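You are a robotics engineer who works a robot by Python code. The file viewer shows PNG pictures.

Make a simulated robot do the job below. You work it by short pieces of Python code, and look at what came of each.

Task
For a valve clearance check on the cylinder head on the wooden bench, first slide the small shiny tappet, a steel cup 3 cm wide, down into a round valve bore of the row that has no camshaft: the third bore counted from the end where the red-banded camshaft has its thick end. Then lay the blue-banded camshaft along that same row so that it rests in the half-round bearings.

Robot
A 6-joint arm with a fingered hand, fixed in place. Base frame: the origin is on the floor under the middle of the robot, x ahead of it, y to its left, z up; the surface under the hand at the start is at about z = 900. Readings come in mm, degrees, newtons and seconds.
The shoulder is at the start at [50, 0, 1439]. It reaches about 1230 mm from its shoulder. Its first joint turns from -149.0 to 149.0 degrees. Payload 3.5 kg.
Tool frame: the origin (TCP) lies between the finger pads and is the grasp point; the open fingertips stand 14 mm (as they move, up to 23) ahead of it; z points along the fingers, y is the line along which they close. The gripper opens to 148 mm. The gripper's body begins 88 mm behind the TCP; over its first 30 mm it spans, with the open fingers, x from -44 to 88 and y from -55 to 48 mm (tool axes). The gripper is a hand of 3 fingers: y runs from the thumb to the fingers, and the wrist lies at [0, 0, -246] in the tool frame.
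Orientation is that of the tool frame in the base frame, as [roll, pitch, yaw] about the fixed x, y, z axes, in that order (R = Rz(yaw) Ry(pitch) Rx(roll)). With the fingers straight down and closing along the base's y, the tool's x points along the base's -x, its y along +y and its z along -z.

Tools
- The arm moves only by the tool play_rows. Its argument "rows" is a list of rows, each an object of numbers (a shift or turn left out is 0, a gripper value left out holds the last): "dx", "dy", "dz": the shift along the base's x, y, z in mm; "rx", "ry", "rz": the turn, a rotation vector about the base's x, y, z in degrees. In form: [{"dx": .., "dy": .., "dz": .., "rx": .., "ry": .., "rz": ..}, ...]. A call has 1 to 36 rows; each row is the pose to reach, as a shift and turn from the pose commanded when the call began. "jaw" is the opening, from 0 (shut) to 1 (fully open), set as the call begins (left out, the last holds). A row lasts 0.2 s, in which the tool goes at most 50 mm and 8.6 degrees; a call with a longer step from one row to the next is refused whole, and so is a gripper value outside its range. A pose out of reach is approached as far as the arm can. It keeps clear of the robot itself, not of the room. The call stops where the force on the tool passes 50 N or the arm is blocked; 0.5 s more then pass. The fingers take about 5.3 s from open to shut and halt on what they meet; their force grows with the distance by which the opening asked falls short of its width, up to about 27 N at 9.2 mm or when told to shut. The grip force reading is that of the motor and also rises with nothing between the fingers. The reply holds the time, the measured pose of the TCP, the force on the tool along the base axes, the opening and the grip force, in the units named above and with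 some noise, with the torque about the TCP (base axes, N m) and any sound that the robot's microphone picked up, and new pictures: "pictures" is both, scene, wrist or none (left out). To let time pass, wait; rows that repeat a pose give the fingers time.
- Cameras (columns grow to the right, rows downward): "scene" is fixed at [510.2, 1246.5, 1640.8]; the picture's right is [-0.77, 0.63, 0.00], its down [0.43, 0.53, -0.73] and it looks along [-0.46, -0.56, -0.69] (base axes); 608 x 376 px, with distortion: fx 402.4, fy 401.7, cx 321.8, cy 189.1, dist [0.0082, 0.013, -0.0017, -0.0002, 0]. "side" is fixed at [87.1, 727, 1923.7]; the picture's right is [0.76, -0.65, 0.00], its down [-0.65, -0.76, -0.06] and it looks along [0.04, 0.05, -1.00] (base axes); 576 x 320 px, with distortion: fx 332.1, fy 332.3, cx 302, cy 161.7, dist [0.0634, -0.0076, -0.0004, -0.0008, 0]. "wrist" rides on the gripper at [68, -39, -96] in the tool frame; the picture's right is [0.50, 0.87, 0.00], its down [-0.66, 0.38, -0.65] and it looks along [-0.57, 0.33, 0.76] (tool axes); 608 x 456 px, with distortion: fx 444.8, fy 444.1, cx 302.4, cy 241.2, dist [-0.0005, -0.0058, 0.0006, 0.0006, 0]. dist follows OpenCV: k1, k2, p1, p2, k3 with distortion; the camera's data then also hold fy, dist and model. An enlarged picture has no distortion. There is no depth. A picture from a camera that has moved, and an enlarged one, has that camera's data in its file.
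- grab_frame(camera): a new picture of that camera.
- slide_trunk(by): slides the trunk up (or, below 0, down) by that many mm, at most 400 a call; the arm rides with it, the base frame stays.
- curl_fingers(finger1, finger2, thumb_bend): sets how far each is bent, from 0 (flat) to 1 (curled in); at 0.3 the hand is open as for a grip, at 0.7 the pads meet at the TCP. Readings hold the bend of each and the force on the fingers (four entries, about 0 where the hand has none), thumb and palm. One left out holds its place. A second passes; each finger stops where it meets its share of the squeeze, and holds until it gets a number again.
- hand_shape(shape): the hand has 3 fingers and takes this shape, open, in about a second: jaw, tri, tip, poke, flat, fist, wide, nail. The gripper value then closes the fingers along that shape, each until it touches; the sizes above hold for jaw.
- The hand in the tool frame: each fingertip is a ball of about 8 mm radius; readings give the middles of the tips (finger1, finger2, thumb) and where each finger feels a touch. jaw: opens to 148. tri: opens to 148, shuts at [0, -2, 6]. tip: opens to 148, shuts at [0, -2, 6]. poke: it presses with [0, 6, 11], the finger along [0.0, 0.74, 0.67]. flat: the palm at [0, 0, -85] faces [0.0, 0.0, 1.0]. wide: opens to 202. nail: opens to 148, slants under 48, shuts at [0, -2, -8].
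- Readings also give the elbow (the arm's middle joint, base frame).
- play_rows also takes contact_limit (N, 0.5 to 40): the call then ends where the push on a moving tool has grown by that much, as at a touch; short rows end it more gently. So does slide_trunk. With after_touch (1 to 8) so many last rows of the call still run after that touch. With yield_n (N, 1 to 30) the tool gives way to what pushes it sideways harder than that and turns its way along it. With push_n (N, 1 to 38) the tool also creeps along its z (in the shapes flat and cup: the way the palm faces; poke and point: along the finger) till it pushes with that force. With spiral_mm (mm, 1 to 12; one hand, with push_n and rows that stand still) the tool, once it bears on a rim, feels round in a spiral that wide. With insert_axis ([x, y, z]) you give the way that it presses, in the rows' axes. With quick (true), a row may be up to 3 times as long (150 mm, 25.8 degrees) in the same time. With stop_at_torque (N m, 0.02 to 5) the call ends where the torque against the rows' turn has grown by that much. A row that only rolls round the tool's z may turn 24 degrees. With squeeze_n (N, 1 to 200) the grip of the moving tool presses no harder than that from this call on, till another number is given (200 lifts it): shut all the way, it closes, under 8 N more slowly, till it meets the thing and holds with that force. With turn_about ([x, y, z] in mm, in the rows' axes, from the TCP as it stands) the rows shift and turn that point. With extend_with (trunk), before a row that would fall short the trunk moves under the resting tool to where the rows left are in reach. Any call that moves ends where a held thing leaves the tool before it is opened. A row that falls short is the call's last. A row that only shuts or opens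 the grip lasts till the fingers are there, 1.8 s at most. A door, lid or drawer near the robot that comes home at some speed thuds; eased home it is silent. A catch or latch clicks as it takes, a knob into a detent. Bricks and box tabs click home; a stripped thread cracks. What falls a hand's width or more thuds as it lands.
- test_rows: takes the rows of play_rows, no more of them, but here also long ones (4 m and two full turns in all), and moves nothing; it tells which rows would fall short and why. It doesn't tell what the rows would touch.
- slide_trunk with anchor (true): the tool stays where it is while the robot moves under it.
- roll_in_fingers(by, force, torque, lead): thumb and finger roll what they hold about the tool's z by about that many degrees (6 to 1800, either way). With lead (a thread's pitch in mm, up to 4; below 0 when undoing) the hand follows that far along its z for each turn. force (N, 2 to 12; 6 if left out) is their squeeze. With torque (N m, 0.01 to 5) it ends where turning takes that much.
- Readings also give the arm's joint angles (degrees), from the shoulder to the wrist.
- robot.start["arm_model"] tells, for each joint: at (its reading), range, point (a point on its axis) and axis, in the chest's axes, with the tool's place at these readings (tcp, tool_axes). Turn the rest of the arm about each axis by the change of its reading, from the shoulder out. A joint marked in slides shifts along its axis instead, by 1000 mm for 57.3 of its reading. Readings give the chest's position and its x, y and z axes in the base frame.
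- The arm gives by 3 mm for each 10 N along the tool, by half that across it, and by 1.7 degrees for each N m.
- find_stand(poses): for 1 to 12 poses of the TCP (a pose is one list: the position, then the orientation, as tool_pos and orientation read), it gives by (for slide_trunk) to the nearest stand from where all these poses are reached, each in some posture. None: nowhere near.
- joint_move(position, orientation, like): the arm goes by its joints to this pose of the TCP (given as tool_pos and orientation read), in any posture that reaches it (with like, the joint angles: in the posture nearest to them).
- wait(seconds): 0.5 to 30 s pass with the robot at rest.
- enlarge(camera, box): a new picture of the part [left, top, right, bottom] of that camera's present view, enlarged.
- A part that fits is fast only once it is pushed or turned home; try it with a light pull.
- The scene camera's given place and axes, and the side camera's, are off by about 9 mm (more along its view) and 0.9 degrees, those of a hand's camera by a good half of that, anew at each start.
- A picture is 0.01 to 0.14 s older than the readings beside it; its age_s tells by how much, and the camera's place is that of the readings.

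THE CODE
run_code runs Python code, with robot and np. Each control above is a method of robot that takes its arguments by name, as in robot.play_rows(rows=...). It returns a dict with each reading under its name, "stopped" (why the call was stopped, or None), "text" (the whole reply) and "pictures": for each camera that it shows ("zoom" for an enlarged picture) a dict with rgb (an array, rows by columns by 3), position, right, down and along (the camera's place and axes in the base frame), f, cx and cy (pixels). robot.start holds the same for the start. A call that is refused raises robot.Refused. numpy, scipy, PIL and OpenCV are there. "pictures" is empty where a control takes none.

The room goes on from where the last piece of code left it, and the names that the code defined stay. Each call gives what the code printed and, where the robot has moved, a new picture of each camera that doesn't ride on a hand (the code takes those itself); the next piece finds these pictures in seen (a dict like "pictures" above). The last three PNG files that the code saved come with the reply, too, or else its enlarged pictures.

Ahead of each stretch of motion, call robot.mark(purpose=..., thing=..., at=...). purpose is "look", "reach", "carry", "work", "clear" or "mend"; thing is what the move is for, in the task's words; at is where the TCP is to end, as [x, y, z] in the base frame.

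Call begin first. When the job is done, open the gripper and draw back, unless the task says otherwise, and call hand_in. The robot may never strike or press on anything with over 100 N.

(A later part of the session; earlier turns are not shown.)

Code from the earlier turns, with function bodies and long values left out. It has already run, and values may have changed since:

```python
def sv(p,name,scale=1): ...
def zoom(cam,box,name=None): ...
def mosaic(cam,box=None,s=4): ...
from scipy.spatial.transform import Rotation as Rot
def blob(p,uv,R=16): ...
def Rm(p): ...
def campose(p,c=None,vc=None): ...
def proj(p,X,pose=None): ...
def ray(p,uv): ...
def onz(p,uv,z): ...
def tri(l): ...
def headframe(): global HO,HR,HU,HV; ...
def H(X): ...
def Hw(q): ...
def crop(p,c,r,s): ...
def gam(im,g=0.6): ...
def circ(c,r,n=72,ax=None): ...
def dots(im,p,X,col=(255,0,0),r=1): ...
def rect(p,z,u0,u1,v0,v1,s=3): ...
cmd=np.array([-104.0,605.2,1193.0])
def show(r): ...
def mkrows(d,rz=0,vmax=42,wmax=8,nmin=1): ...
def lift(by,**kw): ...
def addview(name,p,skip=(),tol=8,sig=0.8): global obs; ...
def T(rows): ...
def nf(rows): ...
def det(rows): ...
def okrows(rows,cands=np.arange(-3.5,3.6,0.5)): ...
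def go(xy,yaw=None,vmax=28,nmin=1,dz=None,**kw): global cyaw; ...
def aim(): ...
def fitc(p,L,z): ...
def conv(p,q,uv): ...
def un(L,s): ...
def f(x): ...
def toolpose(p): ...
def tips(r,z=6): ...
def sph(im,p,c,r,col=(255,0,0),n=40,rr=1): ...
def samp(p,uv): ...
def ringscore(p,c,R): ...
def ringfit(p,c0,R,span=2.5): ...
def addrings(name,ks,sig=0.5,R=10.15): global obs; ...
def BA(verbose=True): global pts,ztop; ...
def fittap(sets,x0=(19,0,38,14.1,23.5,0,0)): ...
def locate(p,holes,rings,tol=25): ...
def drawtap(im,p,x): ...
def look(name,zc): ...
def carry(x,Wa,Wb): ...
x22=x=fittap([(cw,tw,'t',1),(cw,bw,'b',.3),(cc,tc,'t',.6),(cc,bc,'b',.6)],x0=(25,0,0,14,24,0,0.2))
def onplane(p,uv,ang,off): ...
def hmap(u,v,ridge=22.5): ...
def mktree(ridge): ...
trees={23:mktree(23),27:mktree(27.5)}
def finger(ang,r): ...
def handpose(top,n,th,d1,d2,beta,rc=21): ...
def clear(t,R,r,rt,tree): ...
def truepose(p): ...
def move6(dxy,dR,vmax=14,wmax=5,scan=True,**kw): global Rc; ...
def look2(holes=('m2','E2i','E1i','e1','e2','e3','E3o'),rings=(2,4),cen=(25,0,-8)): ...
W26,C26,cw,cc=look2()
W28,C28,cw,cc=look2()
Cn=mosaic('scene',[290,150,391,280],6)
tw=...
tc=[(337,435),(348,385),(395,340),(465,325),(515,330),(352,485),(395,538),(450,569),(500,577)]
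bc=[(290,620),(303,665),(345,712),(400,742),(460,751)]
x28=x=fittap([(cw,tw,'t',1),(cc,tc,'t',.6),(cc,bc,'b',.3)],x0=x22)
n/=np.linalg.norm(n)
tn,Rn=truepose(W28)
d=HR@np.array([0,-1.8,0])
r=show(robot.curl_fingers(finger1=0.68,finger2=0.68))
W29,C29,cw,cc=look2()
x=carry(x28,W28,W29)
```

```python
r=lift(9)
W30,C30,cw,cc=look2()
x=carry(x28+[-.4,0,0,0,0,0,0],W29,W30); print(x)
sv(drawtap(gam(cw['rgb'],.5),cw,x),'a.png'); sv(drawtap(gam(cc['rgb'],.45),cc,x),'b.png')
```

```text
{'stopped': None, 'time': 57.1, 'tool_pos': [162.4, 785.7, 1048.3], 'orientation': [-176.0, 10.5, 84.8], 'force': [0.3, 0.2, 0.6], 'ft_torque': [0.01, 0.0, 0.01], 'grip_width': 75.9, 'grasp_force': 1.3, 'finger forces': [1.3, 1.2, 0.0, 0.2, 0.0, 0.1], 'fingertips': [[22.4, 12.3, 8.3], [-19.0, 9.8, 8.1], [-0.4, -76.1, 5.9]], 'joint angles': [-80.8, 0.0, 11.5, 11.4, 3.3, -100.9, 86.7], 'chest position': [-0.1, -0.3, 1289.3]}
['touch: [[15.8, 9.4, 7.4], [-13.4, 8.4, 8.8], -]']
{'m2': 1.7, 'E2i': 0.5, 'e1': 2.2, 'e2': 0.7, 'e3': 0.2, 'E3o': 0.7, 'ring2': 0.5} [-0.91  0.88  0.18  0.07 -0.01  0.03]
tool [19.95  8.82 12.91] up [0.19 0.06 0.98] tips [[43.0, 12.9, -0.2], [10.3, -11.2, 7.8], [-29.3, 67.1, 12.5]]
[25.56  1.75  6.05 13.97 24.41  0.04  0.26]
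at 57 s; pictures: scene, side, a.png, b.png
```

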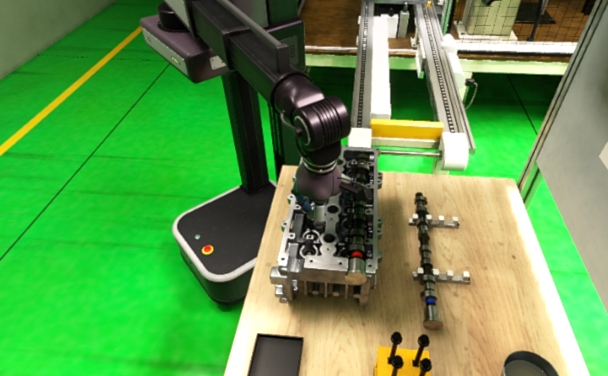

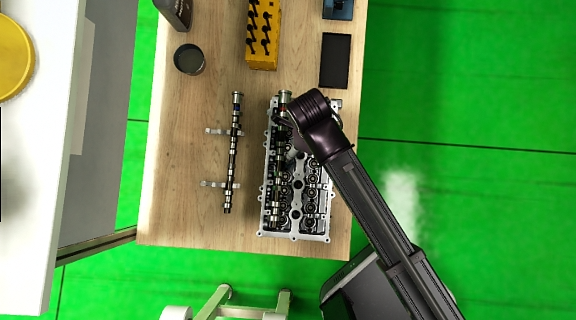

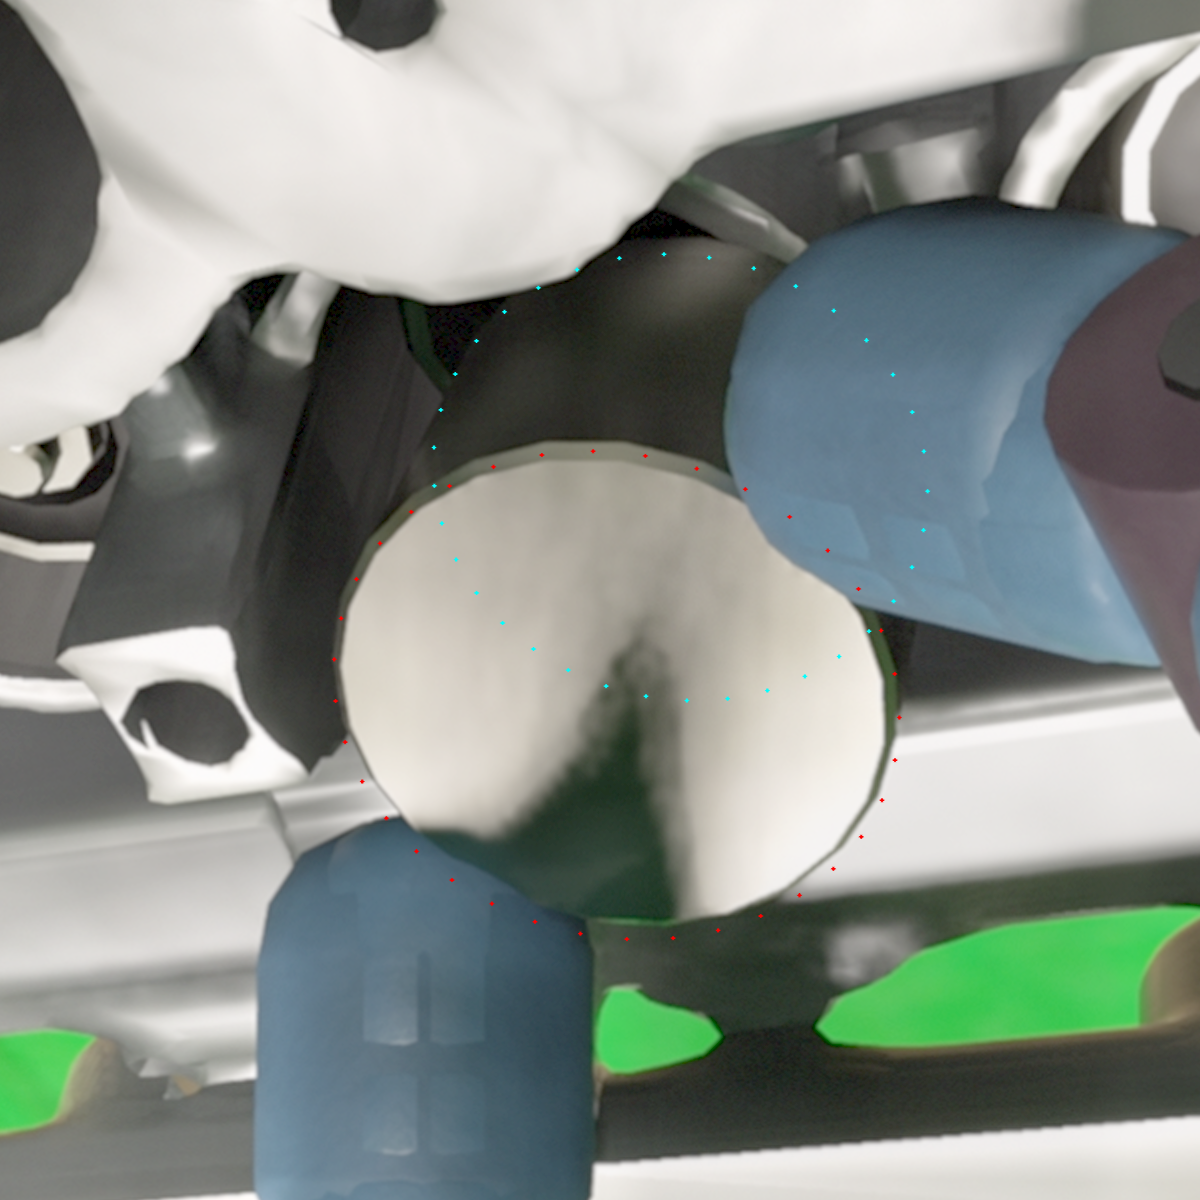

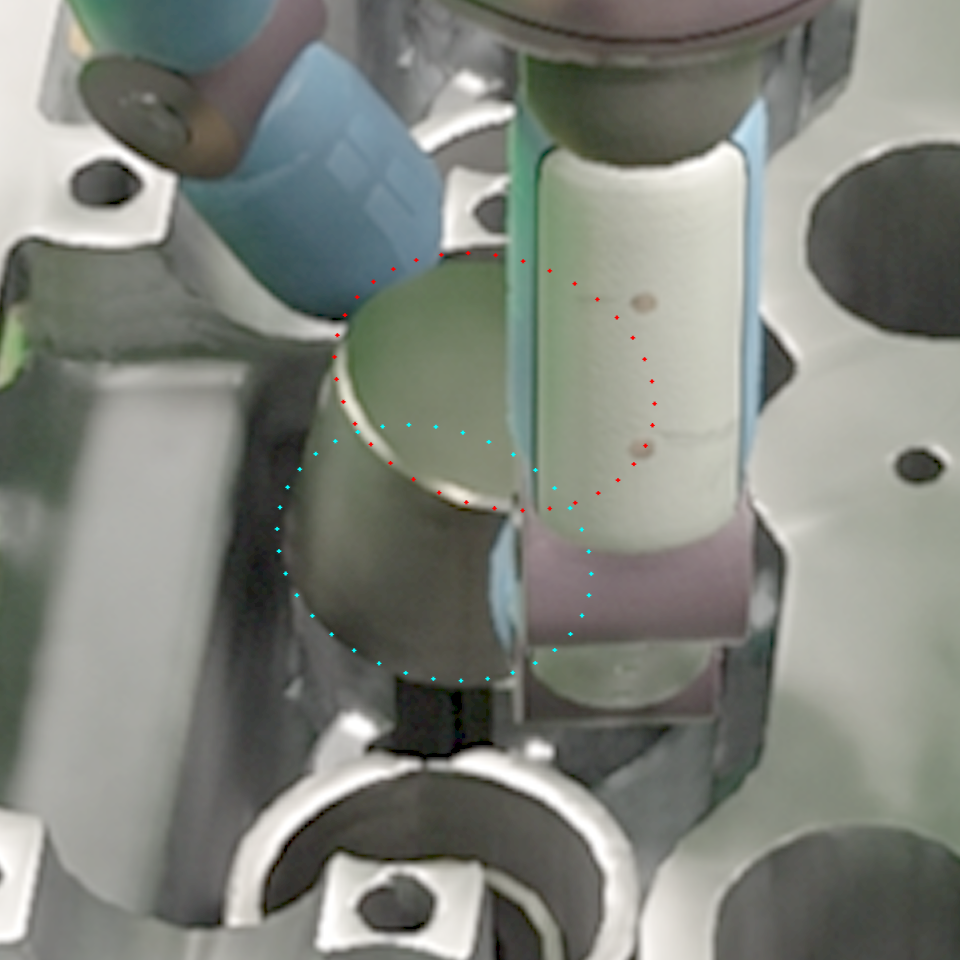

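```python
tw=[(545,441),(622,442),(695,460),(472,460),(410,497),(362,548),(338,606),(334,665),(346,732),(372,790),(897,715),(888,768),(868,815),(835,855),(785,893),(725,917),(660,926),(597,920),(890,650)]
bw=[(665,237),(715,240),(770,255),(620,245),(500,305),(460,365)]
tc=[(334,365),(345,320),(392,280),(455,258),(500,262),(350,415),(392,468),(450,501),(500,511)]
bc=[(288,560),(303,605),(345,648),(400,674),(460,685),(510,680)]
x30=x=fittap([(cw,tw,'t',1),(cw,bw,'b',.6),(cc,tc,'t',.6),(cc,bc,'b',.5)],x0=x)
sv(drawtap(gam(cc['rgb'],.4),cc,x),'b.png')
def nax(x): n=np.array([x[5],x[6],1]); return n/np.linalg.norm(n)
tn,Rn=truepose(W30); ct_=(x[:3]-tn)@Rn; nt_=nax(x)@Rn; print('top in tool',ct_,'axis',nt_)
trees[22]=mktree(22.3)
def upright(x,tn,Rn,yaw,top):
    n=nax(x); ax=np.cross(n,[0,0,1]); A=Rot.from_euler('z',yaw,degrees=True)*Rot.from_rotvec(ax/np.linalg.norm(ax)*np.arcsin(np.linalg.norm(ax)))
    return np.array(top)+A.apply(tn-x[:3]),A.as_matrix()@Rn,A
def clear2(t,R):
    return np.array([trees[22].query((finger(a,q)+[0,0,dz])@R.T+t)[0].min()-8 for a,q,dz in ((30,24.3,2.3),(150,21.8,2.3),(270,75,0))])
print('check at touch',trees[22].query(finger(30,28)@truepose(W26)[1].T+truepose(W26)[0])[0].min()-8)
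for zt in (3,1,-1):
    for yaw in (-4,0,2,4,6,8):
        t_,R_,A=upright(x,tn,Rn,yaw,[19.2,0,zt]); print(zt,yaw,clear2(t_,R_),(t_+R_@[21,12.1,8.3]).round(1),(t_+R_@[-19,10.5,8.3]).round(1),-R_[:,2])
```

```text
top [25.43  1.91  5.38] R,H [14.08 23.92] tilt deg [ 0.87 13.7 ] bottom [ 25.07  -3.81 -18.54] max 0.21
top in tool [1.17 9.32 6.8 ] axis [-0.02 -0.24 -0.97]
check at touch -0.9543209735474436
3 -4 [ 4.64 -0.94 13.24] [36.4 10.   0.5] [  3.5 -12.7   1.7] [ 0.16 -0.18  0.97]
3 0 [ 3.46  0.09 16.26] [35.7 11.2  0.5] [  4.4 -13.8   1.7] [ 0.17 -0.17  0.97]
3 2 [ 2.88  0.57 16.65] [35.3 11.7  0.5] [  4.9 -14.3   1.7] [ 0.18 -0.16  0.97]
3 4 [ 2.33  1.06 16.24] [34.9 12.3  0.5] [  5.4 -14.8   1.7] [ 0.18 -0.15  0.97]
3 6 [ 1.78  1.55 15.99] [34.4 12.8  0.5] [  6.  -15.3   1.7] [ 0.19 -0.15  0.97]
3 8 [ 1.26  2.06 15.91] [34.  13.4  0.5] [  6.5 -15.7   1.7] [ 0.19 -0.14  0.97]
1 -4 [ 4.64 -1.1  12.13] [36.4 10.  -1.5] [  3.5 -12.7  -0.3] [ 0.16 -0.18  0.97]
1 0 [ 3.46 -0.06 15.29] [35.7 11.2 -1.5] [  4.4 -13.8  -0.3] [ 0.17 -0.17  0.97]
1 2 [ 2.81  0.43 14.72] [35.3 11.7 -1.5] [  4.9 -14.3  -0.3] [ 0.18 -0.16  0.97]
1 4 [ 2.17  0.92 14.27] [34.9 12.3 -1.5] [  5.4 -14.8  -0.3] [ 0.18 -0.15  0.97]
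1 6 [ 1.55  1.43 14.  ] [34.4 12.8 -1.5] [  6.  -15.3  -0.3] [ 0.19 -0.15  0.97]
1 8 [ 0.95  1.42 13.91] [34.  13.4 -1.5] [  6.5 -15.7  -0.3] [ 0.19 -0.14  0.97]
-1 -4 [ 4.64 -1.55 11.16] [36.4 10.  -3.5] [  3.5 -12.7  -2.3] [ 0.16 -0.18  0.97]
-1 0 [ 3.46 -0.64 13.43] [35.7 11.2 -3.5] [  4.4 -13.8  -2.3] [ 0.17 -0.17  0.97]
-1 2 [ 2.74 -0.24 12.8 ] [35.3 11.7 -3.5] [  4.9 -14.3  -2.3] [ 0.18 -0.16  0.97]
-1 4 [ 2.02  0.15 12.31] [34.9 12.3 -3.5] [  5.4 -14.8  -2.3] [ 0.18 -0.15  0.97]
-1 6 [ 1.32  0.19 12.01] [34.4 12.8 -3.5] [  6.  -15.3  -2.3] [ 0.19 -0.15  0.97]
-1 8 [ 0.64 -0.07 11.91] [34.  13.4 -3.5] [  6.5 -15.7  -2.3] [ 0.19 -0.14  0.97]
at 57 s; pictures: b.png
```

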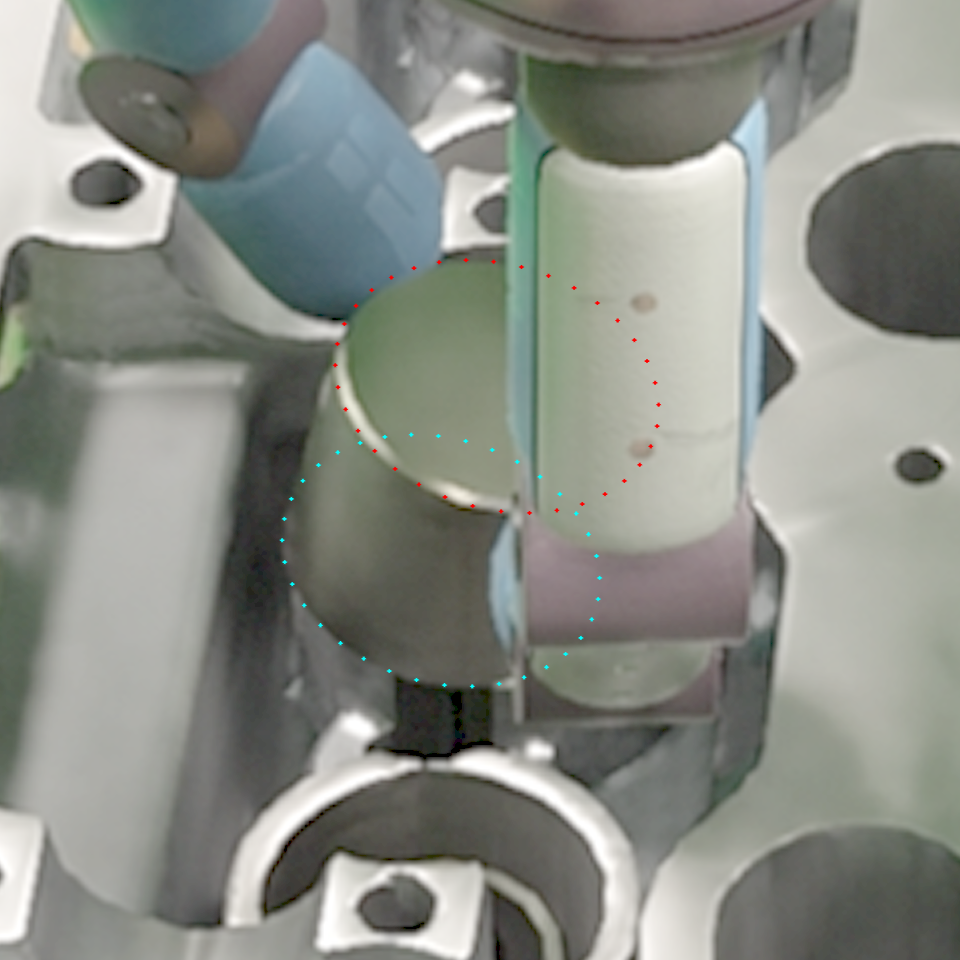

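```python
t_,R_,A=upright(x30,tn,Rn,5.5,[19.5,0,5])
dR=Rot.from_matrix(HR@A.as_matrix()@HR.T); d=HR@(t_-tn); print(dR.as_rotvec(degrees=True),d)
robot.mark(purpose='mend',thing='tappet',at=[float(v) for v in Hw(t_-[0,0,6])])
r=move6(d[:2],dR)
W31,C31,cw,cc=look2(holes=('m2','E2i','E1i','e1','e2','e3','E3o','m3'),cen=(19,0,-8))
x=carry(x30,W30,W31); print(x)
im=drawtap(gam(cw['rgb'],.5),cw,x); dots(im,cw,circ(Hw([19,0,-20.6]),14.9,60),(255,255,0),1); sv(im,'a.png'); sv(drawtap(gam(cc['rgb'],.45),cc,x),'b.png')
im=gam(W31['rgb'],.6); dots(im,W31,np.array([pts[n] for n in pts]),r=3); sv(im,'c.png',.7)
```

```text
[9.68 9.39 5.47] [-1.48 -7.71  0.94]
ok [-3.  -2.5 -2.  -1.5 -1.  -0.5  0.   0.5  1.   1.5  2.   2.5] dz -0.25 rows 5
{'stopped': None, 'time': 58.4, 'tool_pos': [160.6, 778.5, 1050.2], 'orientation': [-166.4, 1.2, 91.3], 'force': [0.1, 0.7, -0.4], 'ft_torque': [0.0, 0.01, -0.03], 'grip_width': 75.9, 'grasp_force': 0.9, 'finger forces': [1.3, 1.3, 0.0, 0.0, 0.1, 0.1], 'fingertips': [[22.4, 12.3, 8.3], [-19.0, 9.8, 8.1], [-0.4, -76.1, 5.9]], 'joint angles': [-77.8, 0.0, 10.4, 10.3, 12.9, -94.2, 77.1], 'chest position': [0.0, -0.3, 1289.4]}
['touch: [[15.1, 9.3, 7.3], [-13.7, 9.7, 8.0], -]', "joints allow a turn about the tool's z of: [90.0, -250.0]"]
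{'E2i': 1.3, 'e1': 0.7, 'e2': 0.4, 'e3': 1.0, 'E3o': 0.2, 'm3': 2.0, 'ring2': 0.4} [-1.14 -0.97 -0.11 -0.02 -0.12  0.19]
tool [13.89  4.08 14.87] up [ 0.18 -0.15  0.97] tips [[36.5, 13.1, 3.4], [6.1, -15.1, 5.1], [-40.6, 56.2, 26.8]]
[19.97 -0.39  6.06 14.08 23.92 -0.    0.  ]
at 58 s; pictures: scene, side, a.png, b.png, c.png
```

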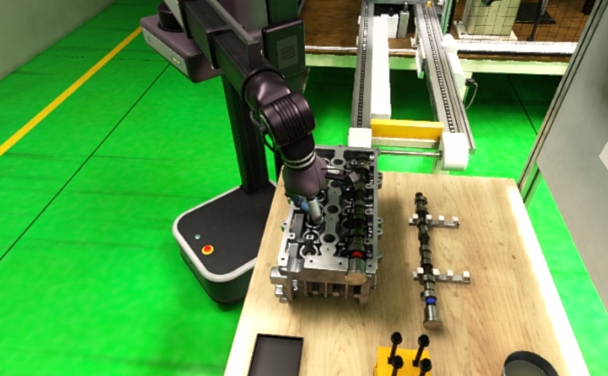

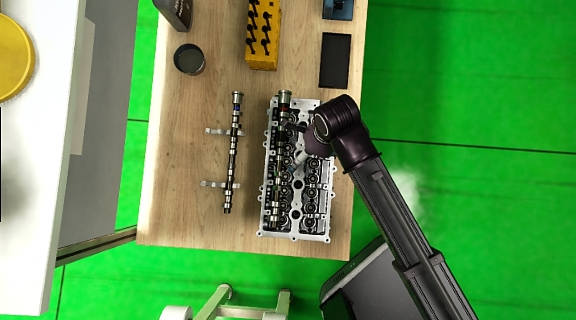

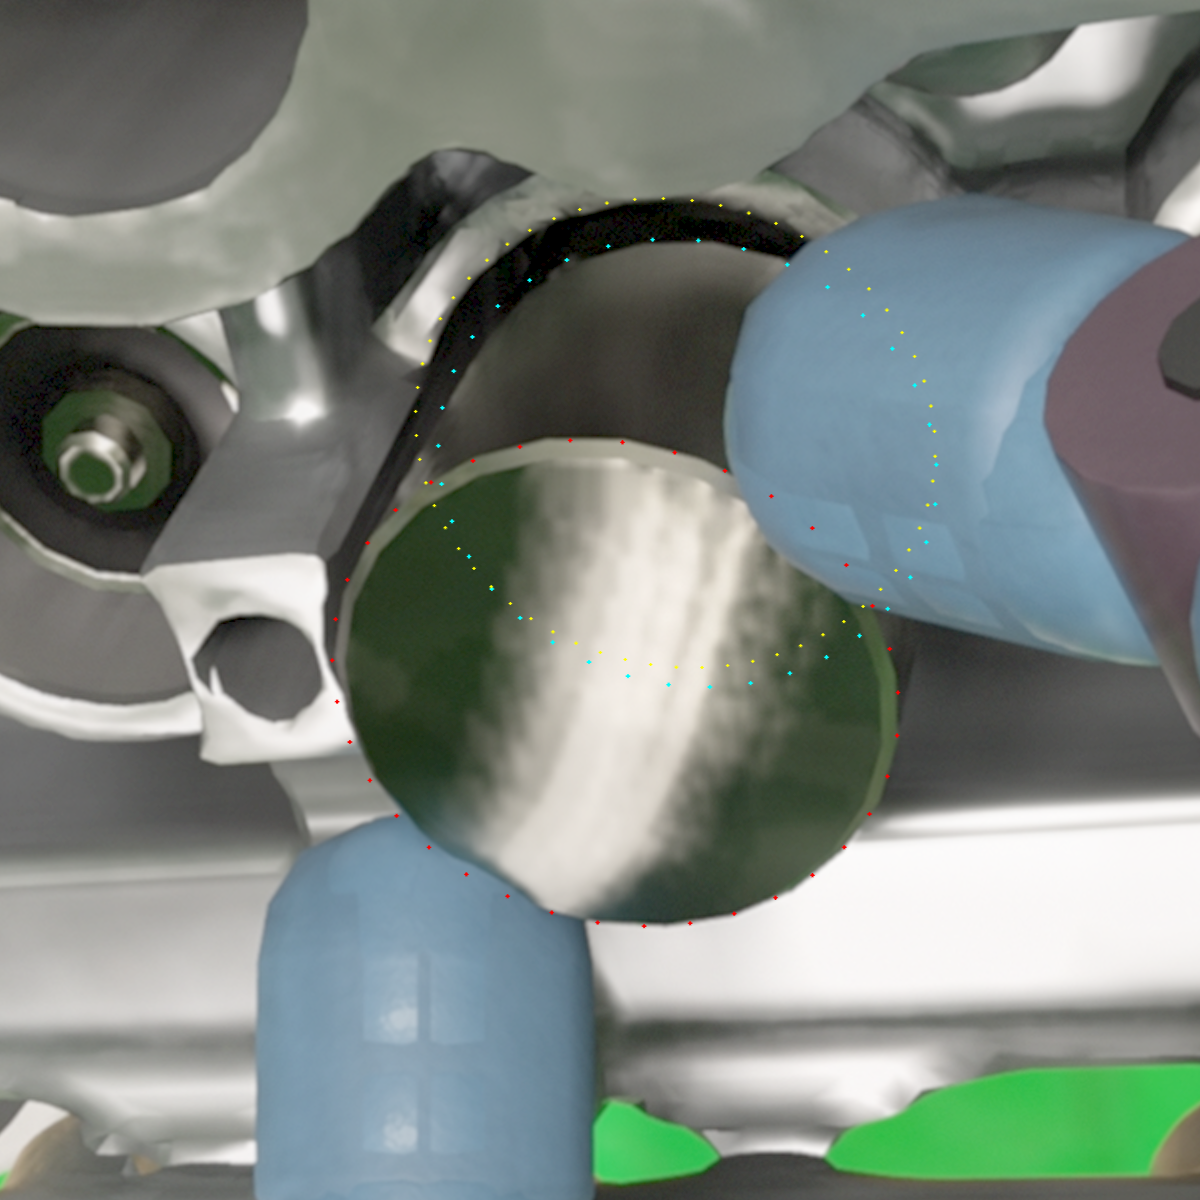

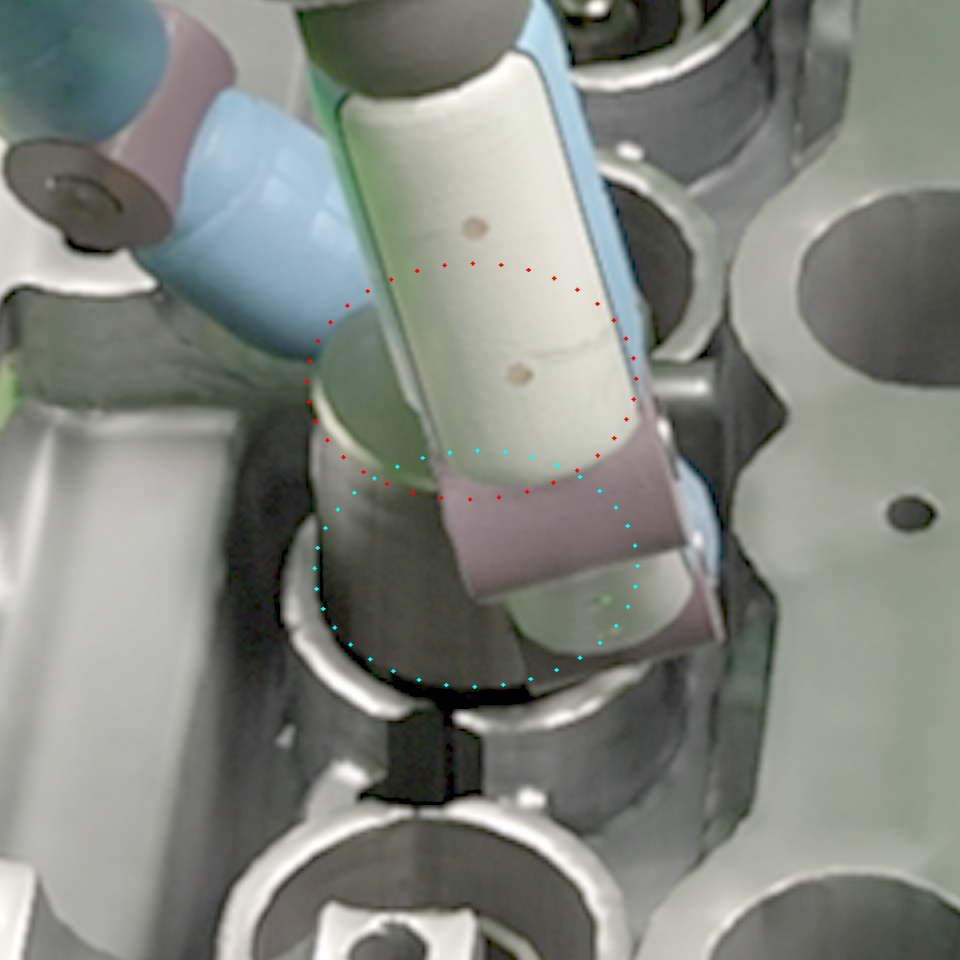

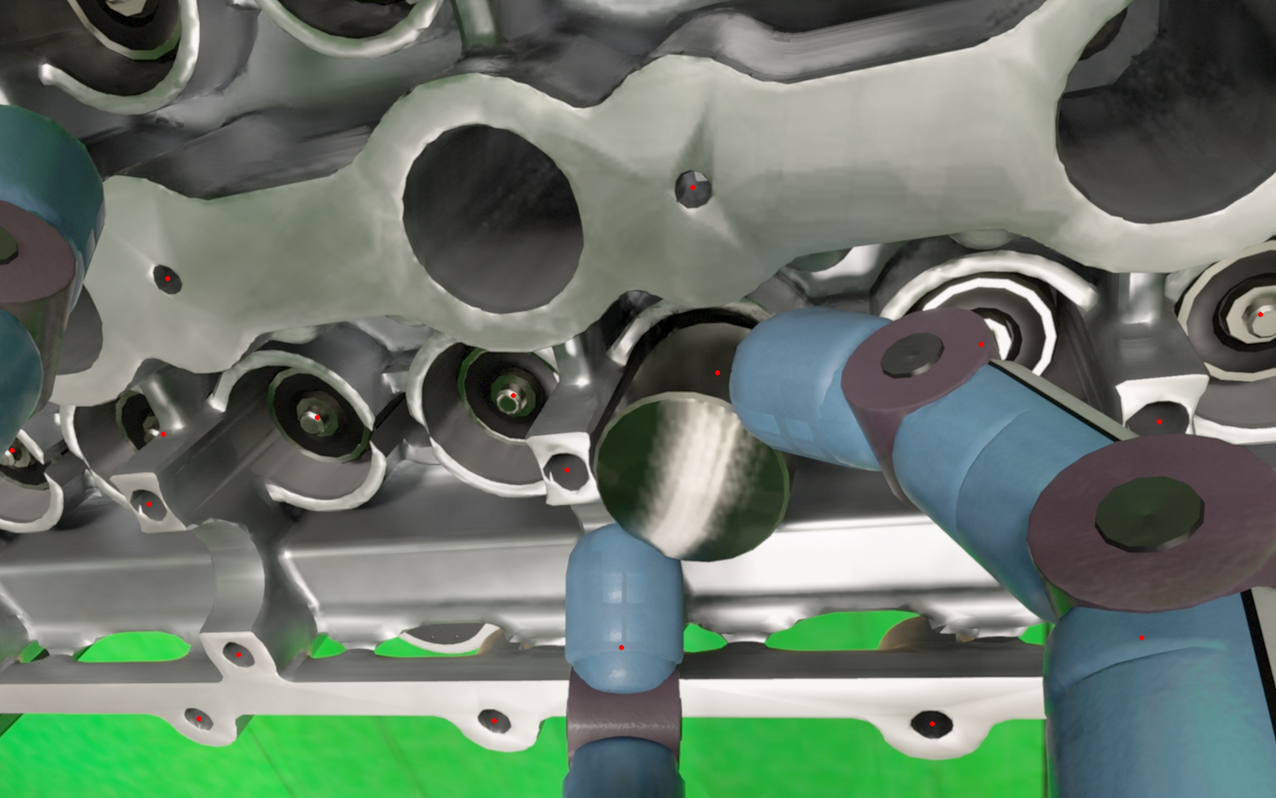

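```python
tw=[(548,437),(624,440),(697,457),(475,457),(413,494),(365,545),(341,603),(336,663),(348,730),(374,788),(897,715),(888,768),(868,815),(835,855),(785,893),(725,917),(660,926),(597,920),(890,650)]
bw=[(690,239),(740,245),(785,260),(635,243),(575,262),(525,296),(480,345),(455,400)]
tc=[(311,385),(322,345),(350,312),(325,435),(365,470),(415,491)]
bc=[(325,610),(350,645),(400,676),(460,687),(515,686)]
x31=x=fittap([(cw,tw,'t',1),(cw,bw,'b',.8),(cc,tc,'t',.6),(cc,bc,'b',.5)],x0=x)
mid=x[:3]-16*nax(x); d=HR@np.array([19.2-mid[0],0.1-mid[1],0]); print(d)
r=show(robot.play_rows(rows=[dict(dx=float(d[0]),dy=float(d[1]))])); cmd[:2]+=d[:2]
HL2=('m2','E2i','e1','e2','e3','E3o','m3')
W32,C32,cw,cc=look2(holes=HL2,cen=(19,0,-8))
x=carry(x31,W31,W32); print(x,x[:3]-24*nax(x))
im=drawtap(gam(cw['rgb'],.5),cw,x); dots(im,cw,circ(Hw([19,0,-20.6]),14.9,60),(255,255,0),1); sv(im,'a.png'); sv(drawtap(gam(cc['rgb'],.45),cc,x),'b.png')
```

```text
top [20.09 -0.18  6.21] R,H [14.   24.07] tilt deg [-1.17  1.05] bottom [ 20.58  -0.62 -17.87] max 0.33
[-1.26 -0.45  0.  ]
{'stopped': None, 'time': 59.0, 'tool_pos': [160.4, 778.0, 1051.0], 'orientation': [-166.4, 1.1, 91.3], 'force': [-0.3, 0.3, -0.9], 'ft_torque': [-0.02, 0.01, -0.02], 'grip_width': 75.9, 'grasp_force': 1.6, 'finger forces': [1.3, 1.3, 0.0, 0.1, 0.0, 0.1], 'fingertips': [[22.4, 12.3, 8.3], [-19.0, 9.8, 8.1], [-0.4, -76.1, 5.9]], 'joint angles': [-77.9, 0.0, 10.4, 10.3, 12.9, -94.1, 77.1], 'chest position': [-0.1, -0.2, 1289.4]}
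['touch: [[14.7, 9.9, 8.0], [-13.4, 9.1, 9.3], -]', "joints allow a turn about the tool's z of: [90.0, -250.0]"]
{'e1': 0.2, 'e2': 0.3, 'e3': 0.4, 'E3o': 0.3, 'm3': 0.9, 'ring2': 0.2} [-1.05 -0.09  0.07  0.   -0.07  0.06]
tool [12.17  4.24 14.99] up [ 0.18 -0.15  0.97] tips [[34.7, 13.4, 3.6], [4.4, -14.9, 5.2], [-42.5, 56.2, 27.0]]
[18.38  0.01  6.33 14.   24.07 -0.02  0.02] [ 18.9   -0.4  -17.67]
at 59 s; pictures: scene, side, a.png, b.png
```

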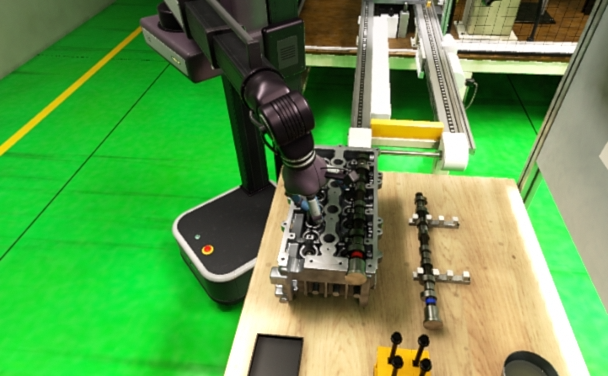

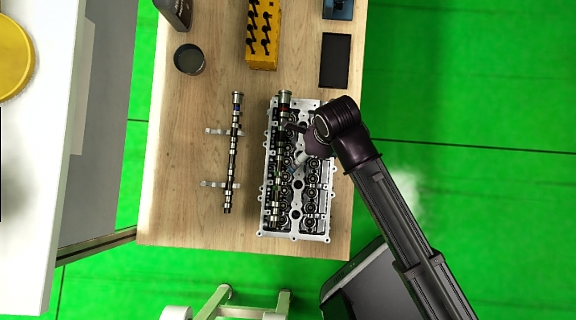

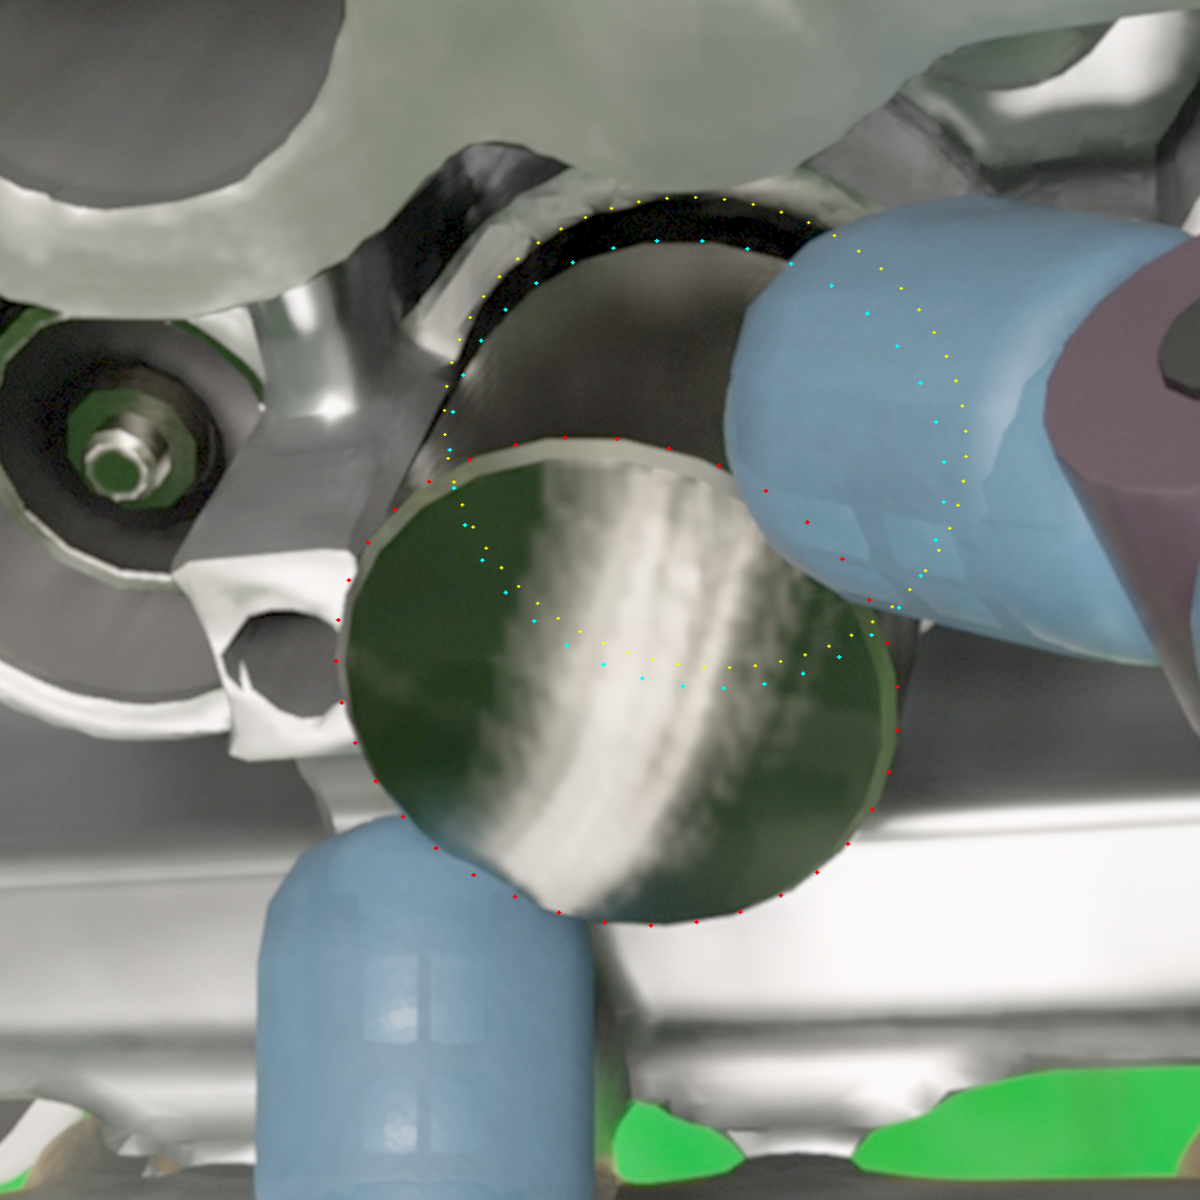

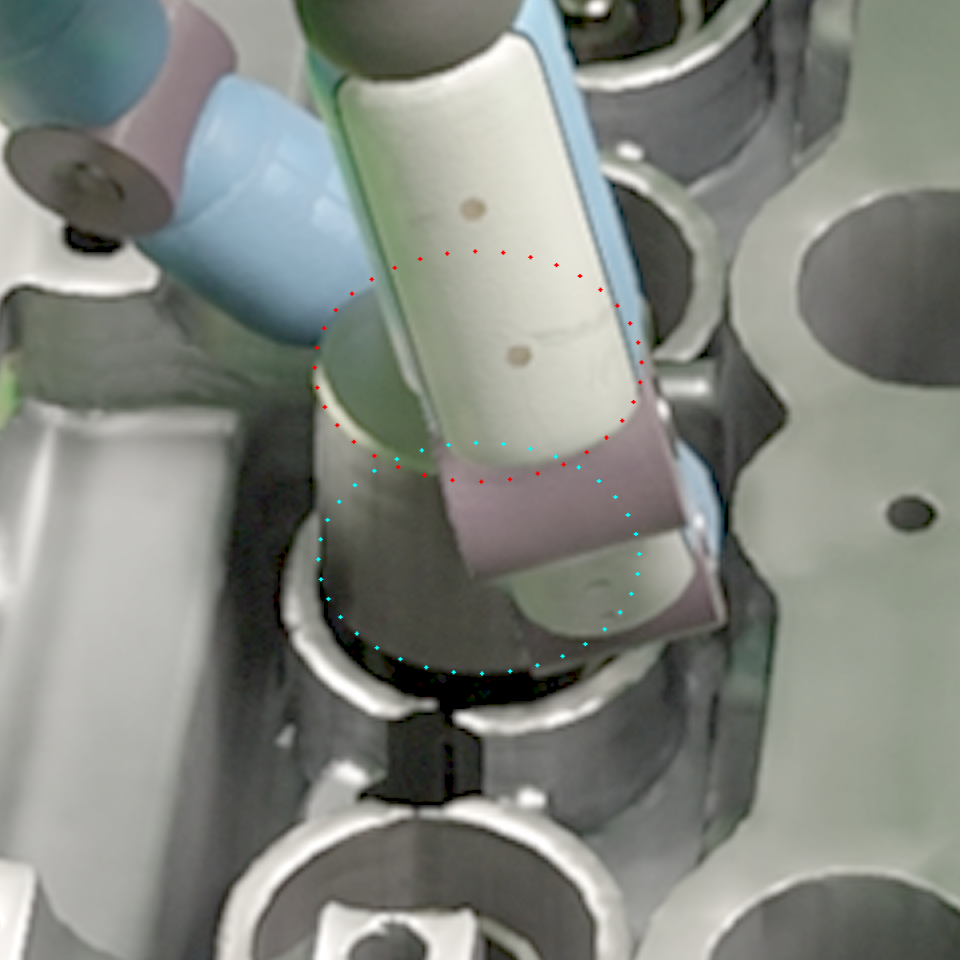

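```python
r=show(robot.play_rows(rows=[dict(dx=0.0,dy=0.45)])); cmd[1]+=0.45
r=lift(-6)
W33,C33,cw,cc=look2(holes=HL2,cen=(19,0,-8))
x=carry(x31,W31,W33); print(x,x[:3]-24*nax(x))
im=drawtap(gam(cw['rgb'],.5),cw,x); dots(im,cw,circ(Hw([19,0,-20.6]),14.9,60),(255,255,0),1); sv(im,'a.png'); sv(drawtap(gam(cc['rgb'],.45),cc,x),'b.png')
```

```text
{'stopped': None, 'time': 59.3, 'tool_pos': [160.4, 778.0, 1051.0], 'orientation': [-166.4, 1.1, 91.3], 'force': [0.1, 0.0, 0.3], 'ft_torque': [0.0, -0.01, -0.02], 'grip_width': 75.9, 'grasp_force': 1.2, 'finger forces': [1.4, 1.3, 0.1, 0.1, 0.0, 0.1], 'fingertips': [[22.4, 12.3, 8.3], [-19.0, 9.8, 8.1], [-0.4, -76.1, 5.9]], 'joint angles': [-77.9, 0.0, 10.4, 10.3, 12.9, -94.1, 77.2], 'chest position': [-0.1, -0.2, 1289.4]}
['touch: [[15.1, 10.9, 7.3], [-13.4, 8.5, 8.7], -]', "joints allow a turn about the tool's z of: [90.0, -250.0]"]
{'stopped': None, 'time': 60.1, 'tool_pos': [159.5, 776.3, 1044.0], 'orientation': [-166.4, 1.1, 91.3], 'force': [1.0, -0.4, -0.1], 'ft_torque': [0.0, -0.02, 0.0], 'grip_width': 75.9, 'grasp_force': 0.9, 'finger forces': [1.4, 1.3, 0.1, 0.0, 0.0, 0.1], 'fingertips': [[22.4, 12.3, 8.3], [-19.0, 9.8, 8.1], [-0.4, -76.1, 5.9]], 'joint angles': [-77.9, 0.0, 10.4, 10.3, 12.9, -94.2, 77.2], 'chest position': [0.2, -0.3, 1284.5]}
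['touch: [[14.6, 9.9, 8.3], [-12.6, 9.1, 9.6], -]']
{'m2': 0.4, 'E2i': 0.9, 'e1': 0.6, 'e2': 0.5, 'e3': 0.8, 'E3o': 0.4, 'm3': 1.3, 'ring2': 0.5} [-1.4   0.23 -0.1  -0.01 -0.05  0.18]
tool [12.12  4.49  9.5 ] up [ 0.18 -0.15  0.97] tips [[34.7, 13.6, -1.9], [4.4, -14.7, -0.3], [-42.5, 56.5, 21.5]]
[18.32  0.26  0.84 14.   24.07 -0.02  0.02] [ 18.82  -0.15 -23.16]
at 60 s; pictures: scene, side, a.png, b.png
```

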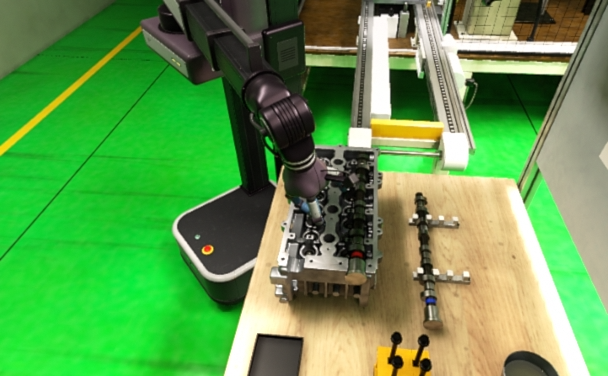

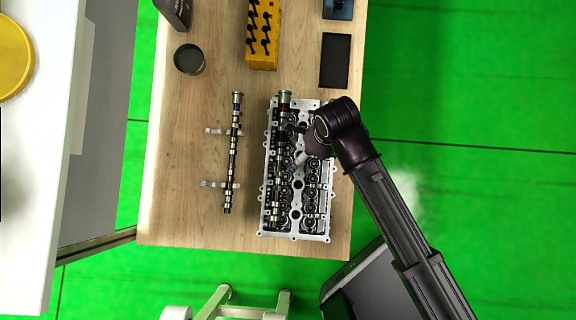

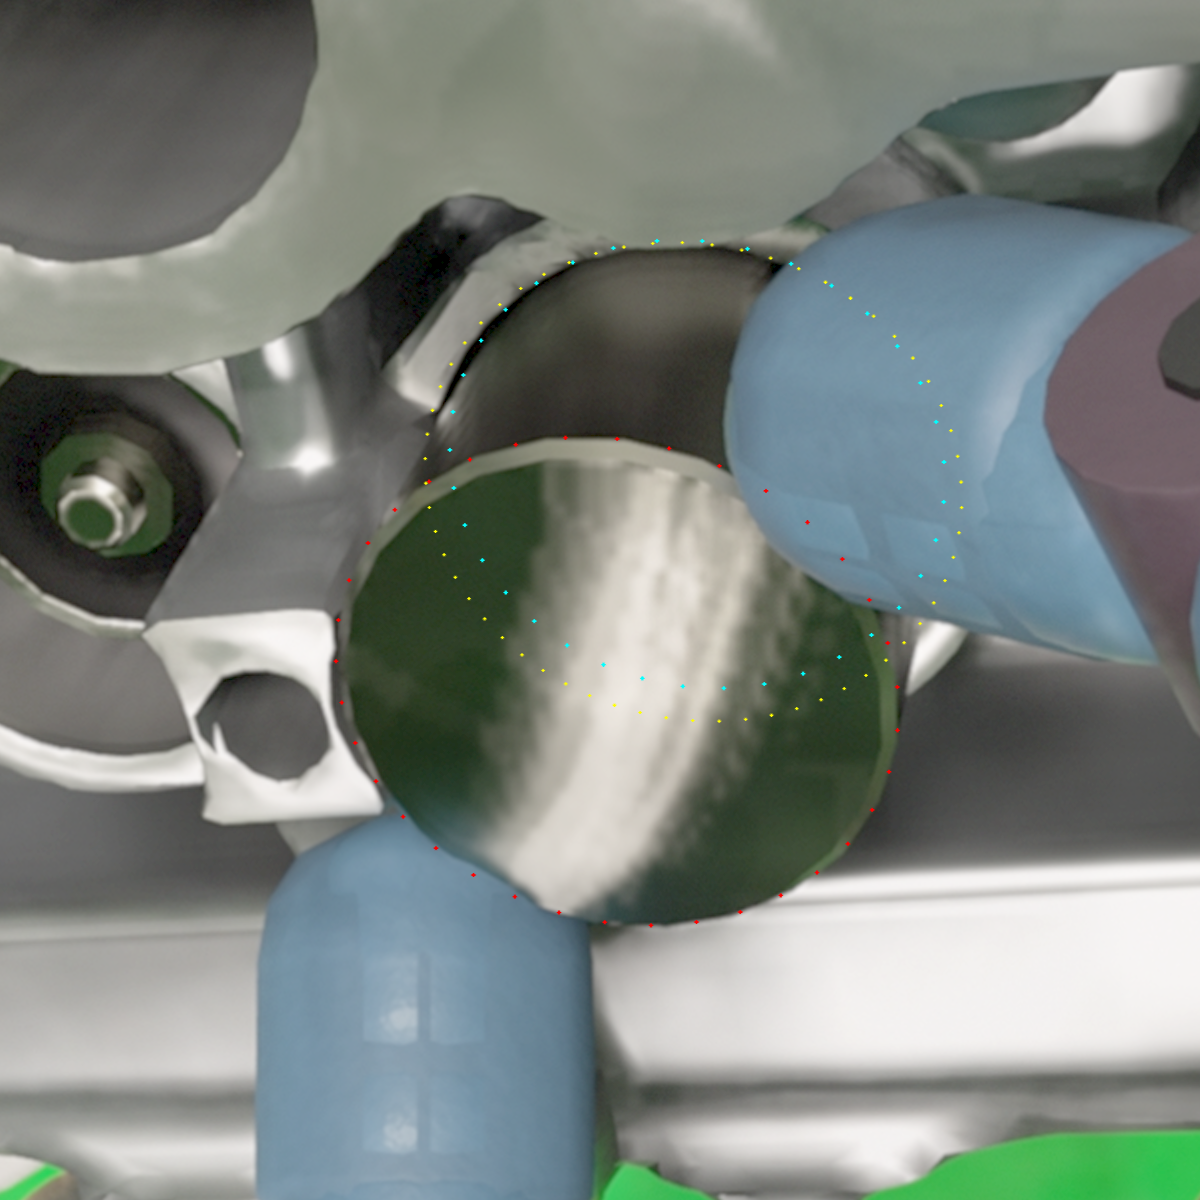

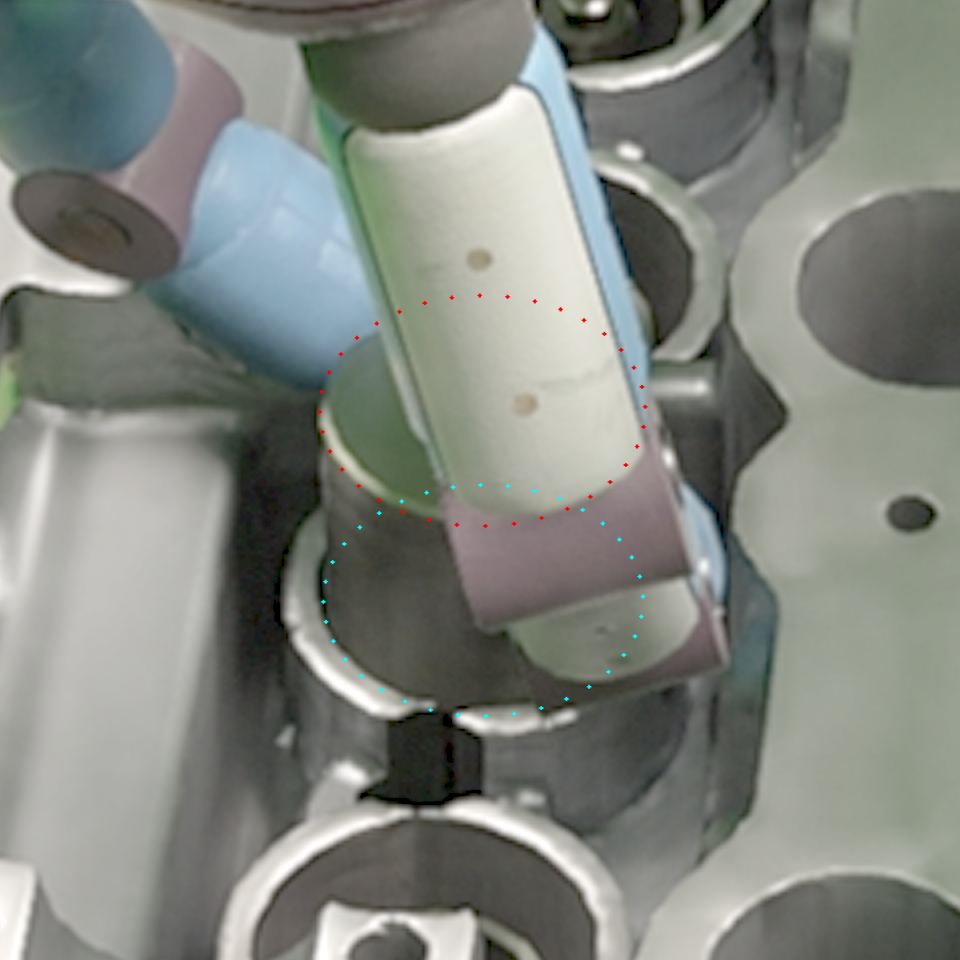

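```python
r=lift(-2.2)
W34,C34,cw,cc=look2(holes=HL2,cen=(19,0,-8))
x=carry(x31,W31,W34); print(x,x[:3]-24*nax(x))
im=drawtap(gam(cw['rgb'],.5),cw,x); dots(im,cw,circ(Hw([19,0,-20.6]),14.9,60),(255,255,0),1); sv(im,'a.png'); sv(drawtap(gam(cc['rgb'],.45),cc,x),'b.png')
```

```text
{'stopped': None, 'time': 60.8, 'tool_pos': [160.9, 777.2, 1042.4], 'orientation': [-166.4, 1.1, 91.3], 'force': [0.2, 0.9, 2.6], 'ft_torque': [-0.11, -0.03, 0.01], 'grip_width': 75.8, 'grasp_force': 3.7, 'finger forces': [1.7, 5.4, 0.0, 0.1, 0.1, 0.1], 'fingertips': [[22.4, 12.3, 8.3], [-18.8, 10.6, 8.6], [-0.4, -76.1, 5.9]], 'joint angles': [-77.9, 0.0, 10.4, 10.3, 12.9, -94.2, 77.2], 'chest position': [-0.0, -0.9, 1281.1]}
['touch: [[14.4, 9.8, 8.1], [-18.7, 12.1, 11.2], -]']
{'m2': 1.2, 'E2i': 0.7, 'e1': 1.4, 'e2': 0.8, 'e3': 0.9, 'E3o': 0.4, 'm3': 1.4, 'ring2': 0.8} [-0.72  0.81 -1.46 -0.02 -0.03  0.17]
tool [12.25  4.83  7.24] up [ 0.18 -0.15  0.97] tips [[34.8, 13.9, -4.2], [5.1, -14.7, -3.2], [-42.4, 56.8, 19.1]]
[18.46  0.58 -1.41 14.   24.07 -0.02  0.02] [ 18.97   0.13 -25.4 ]
at 61 s; pictures: scene, side, a.png, b.png
```

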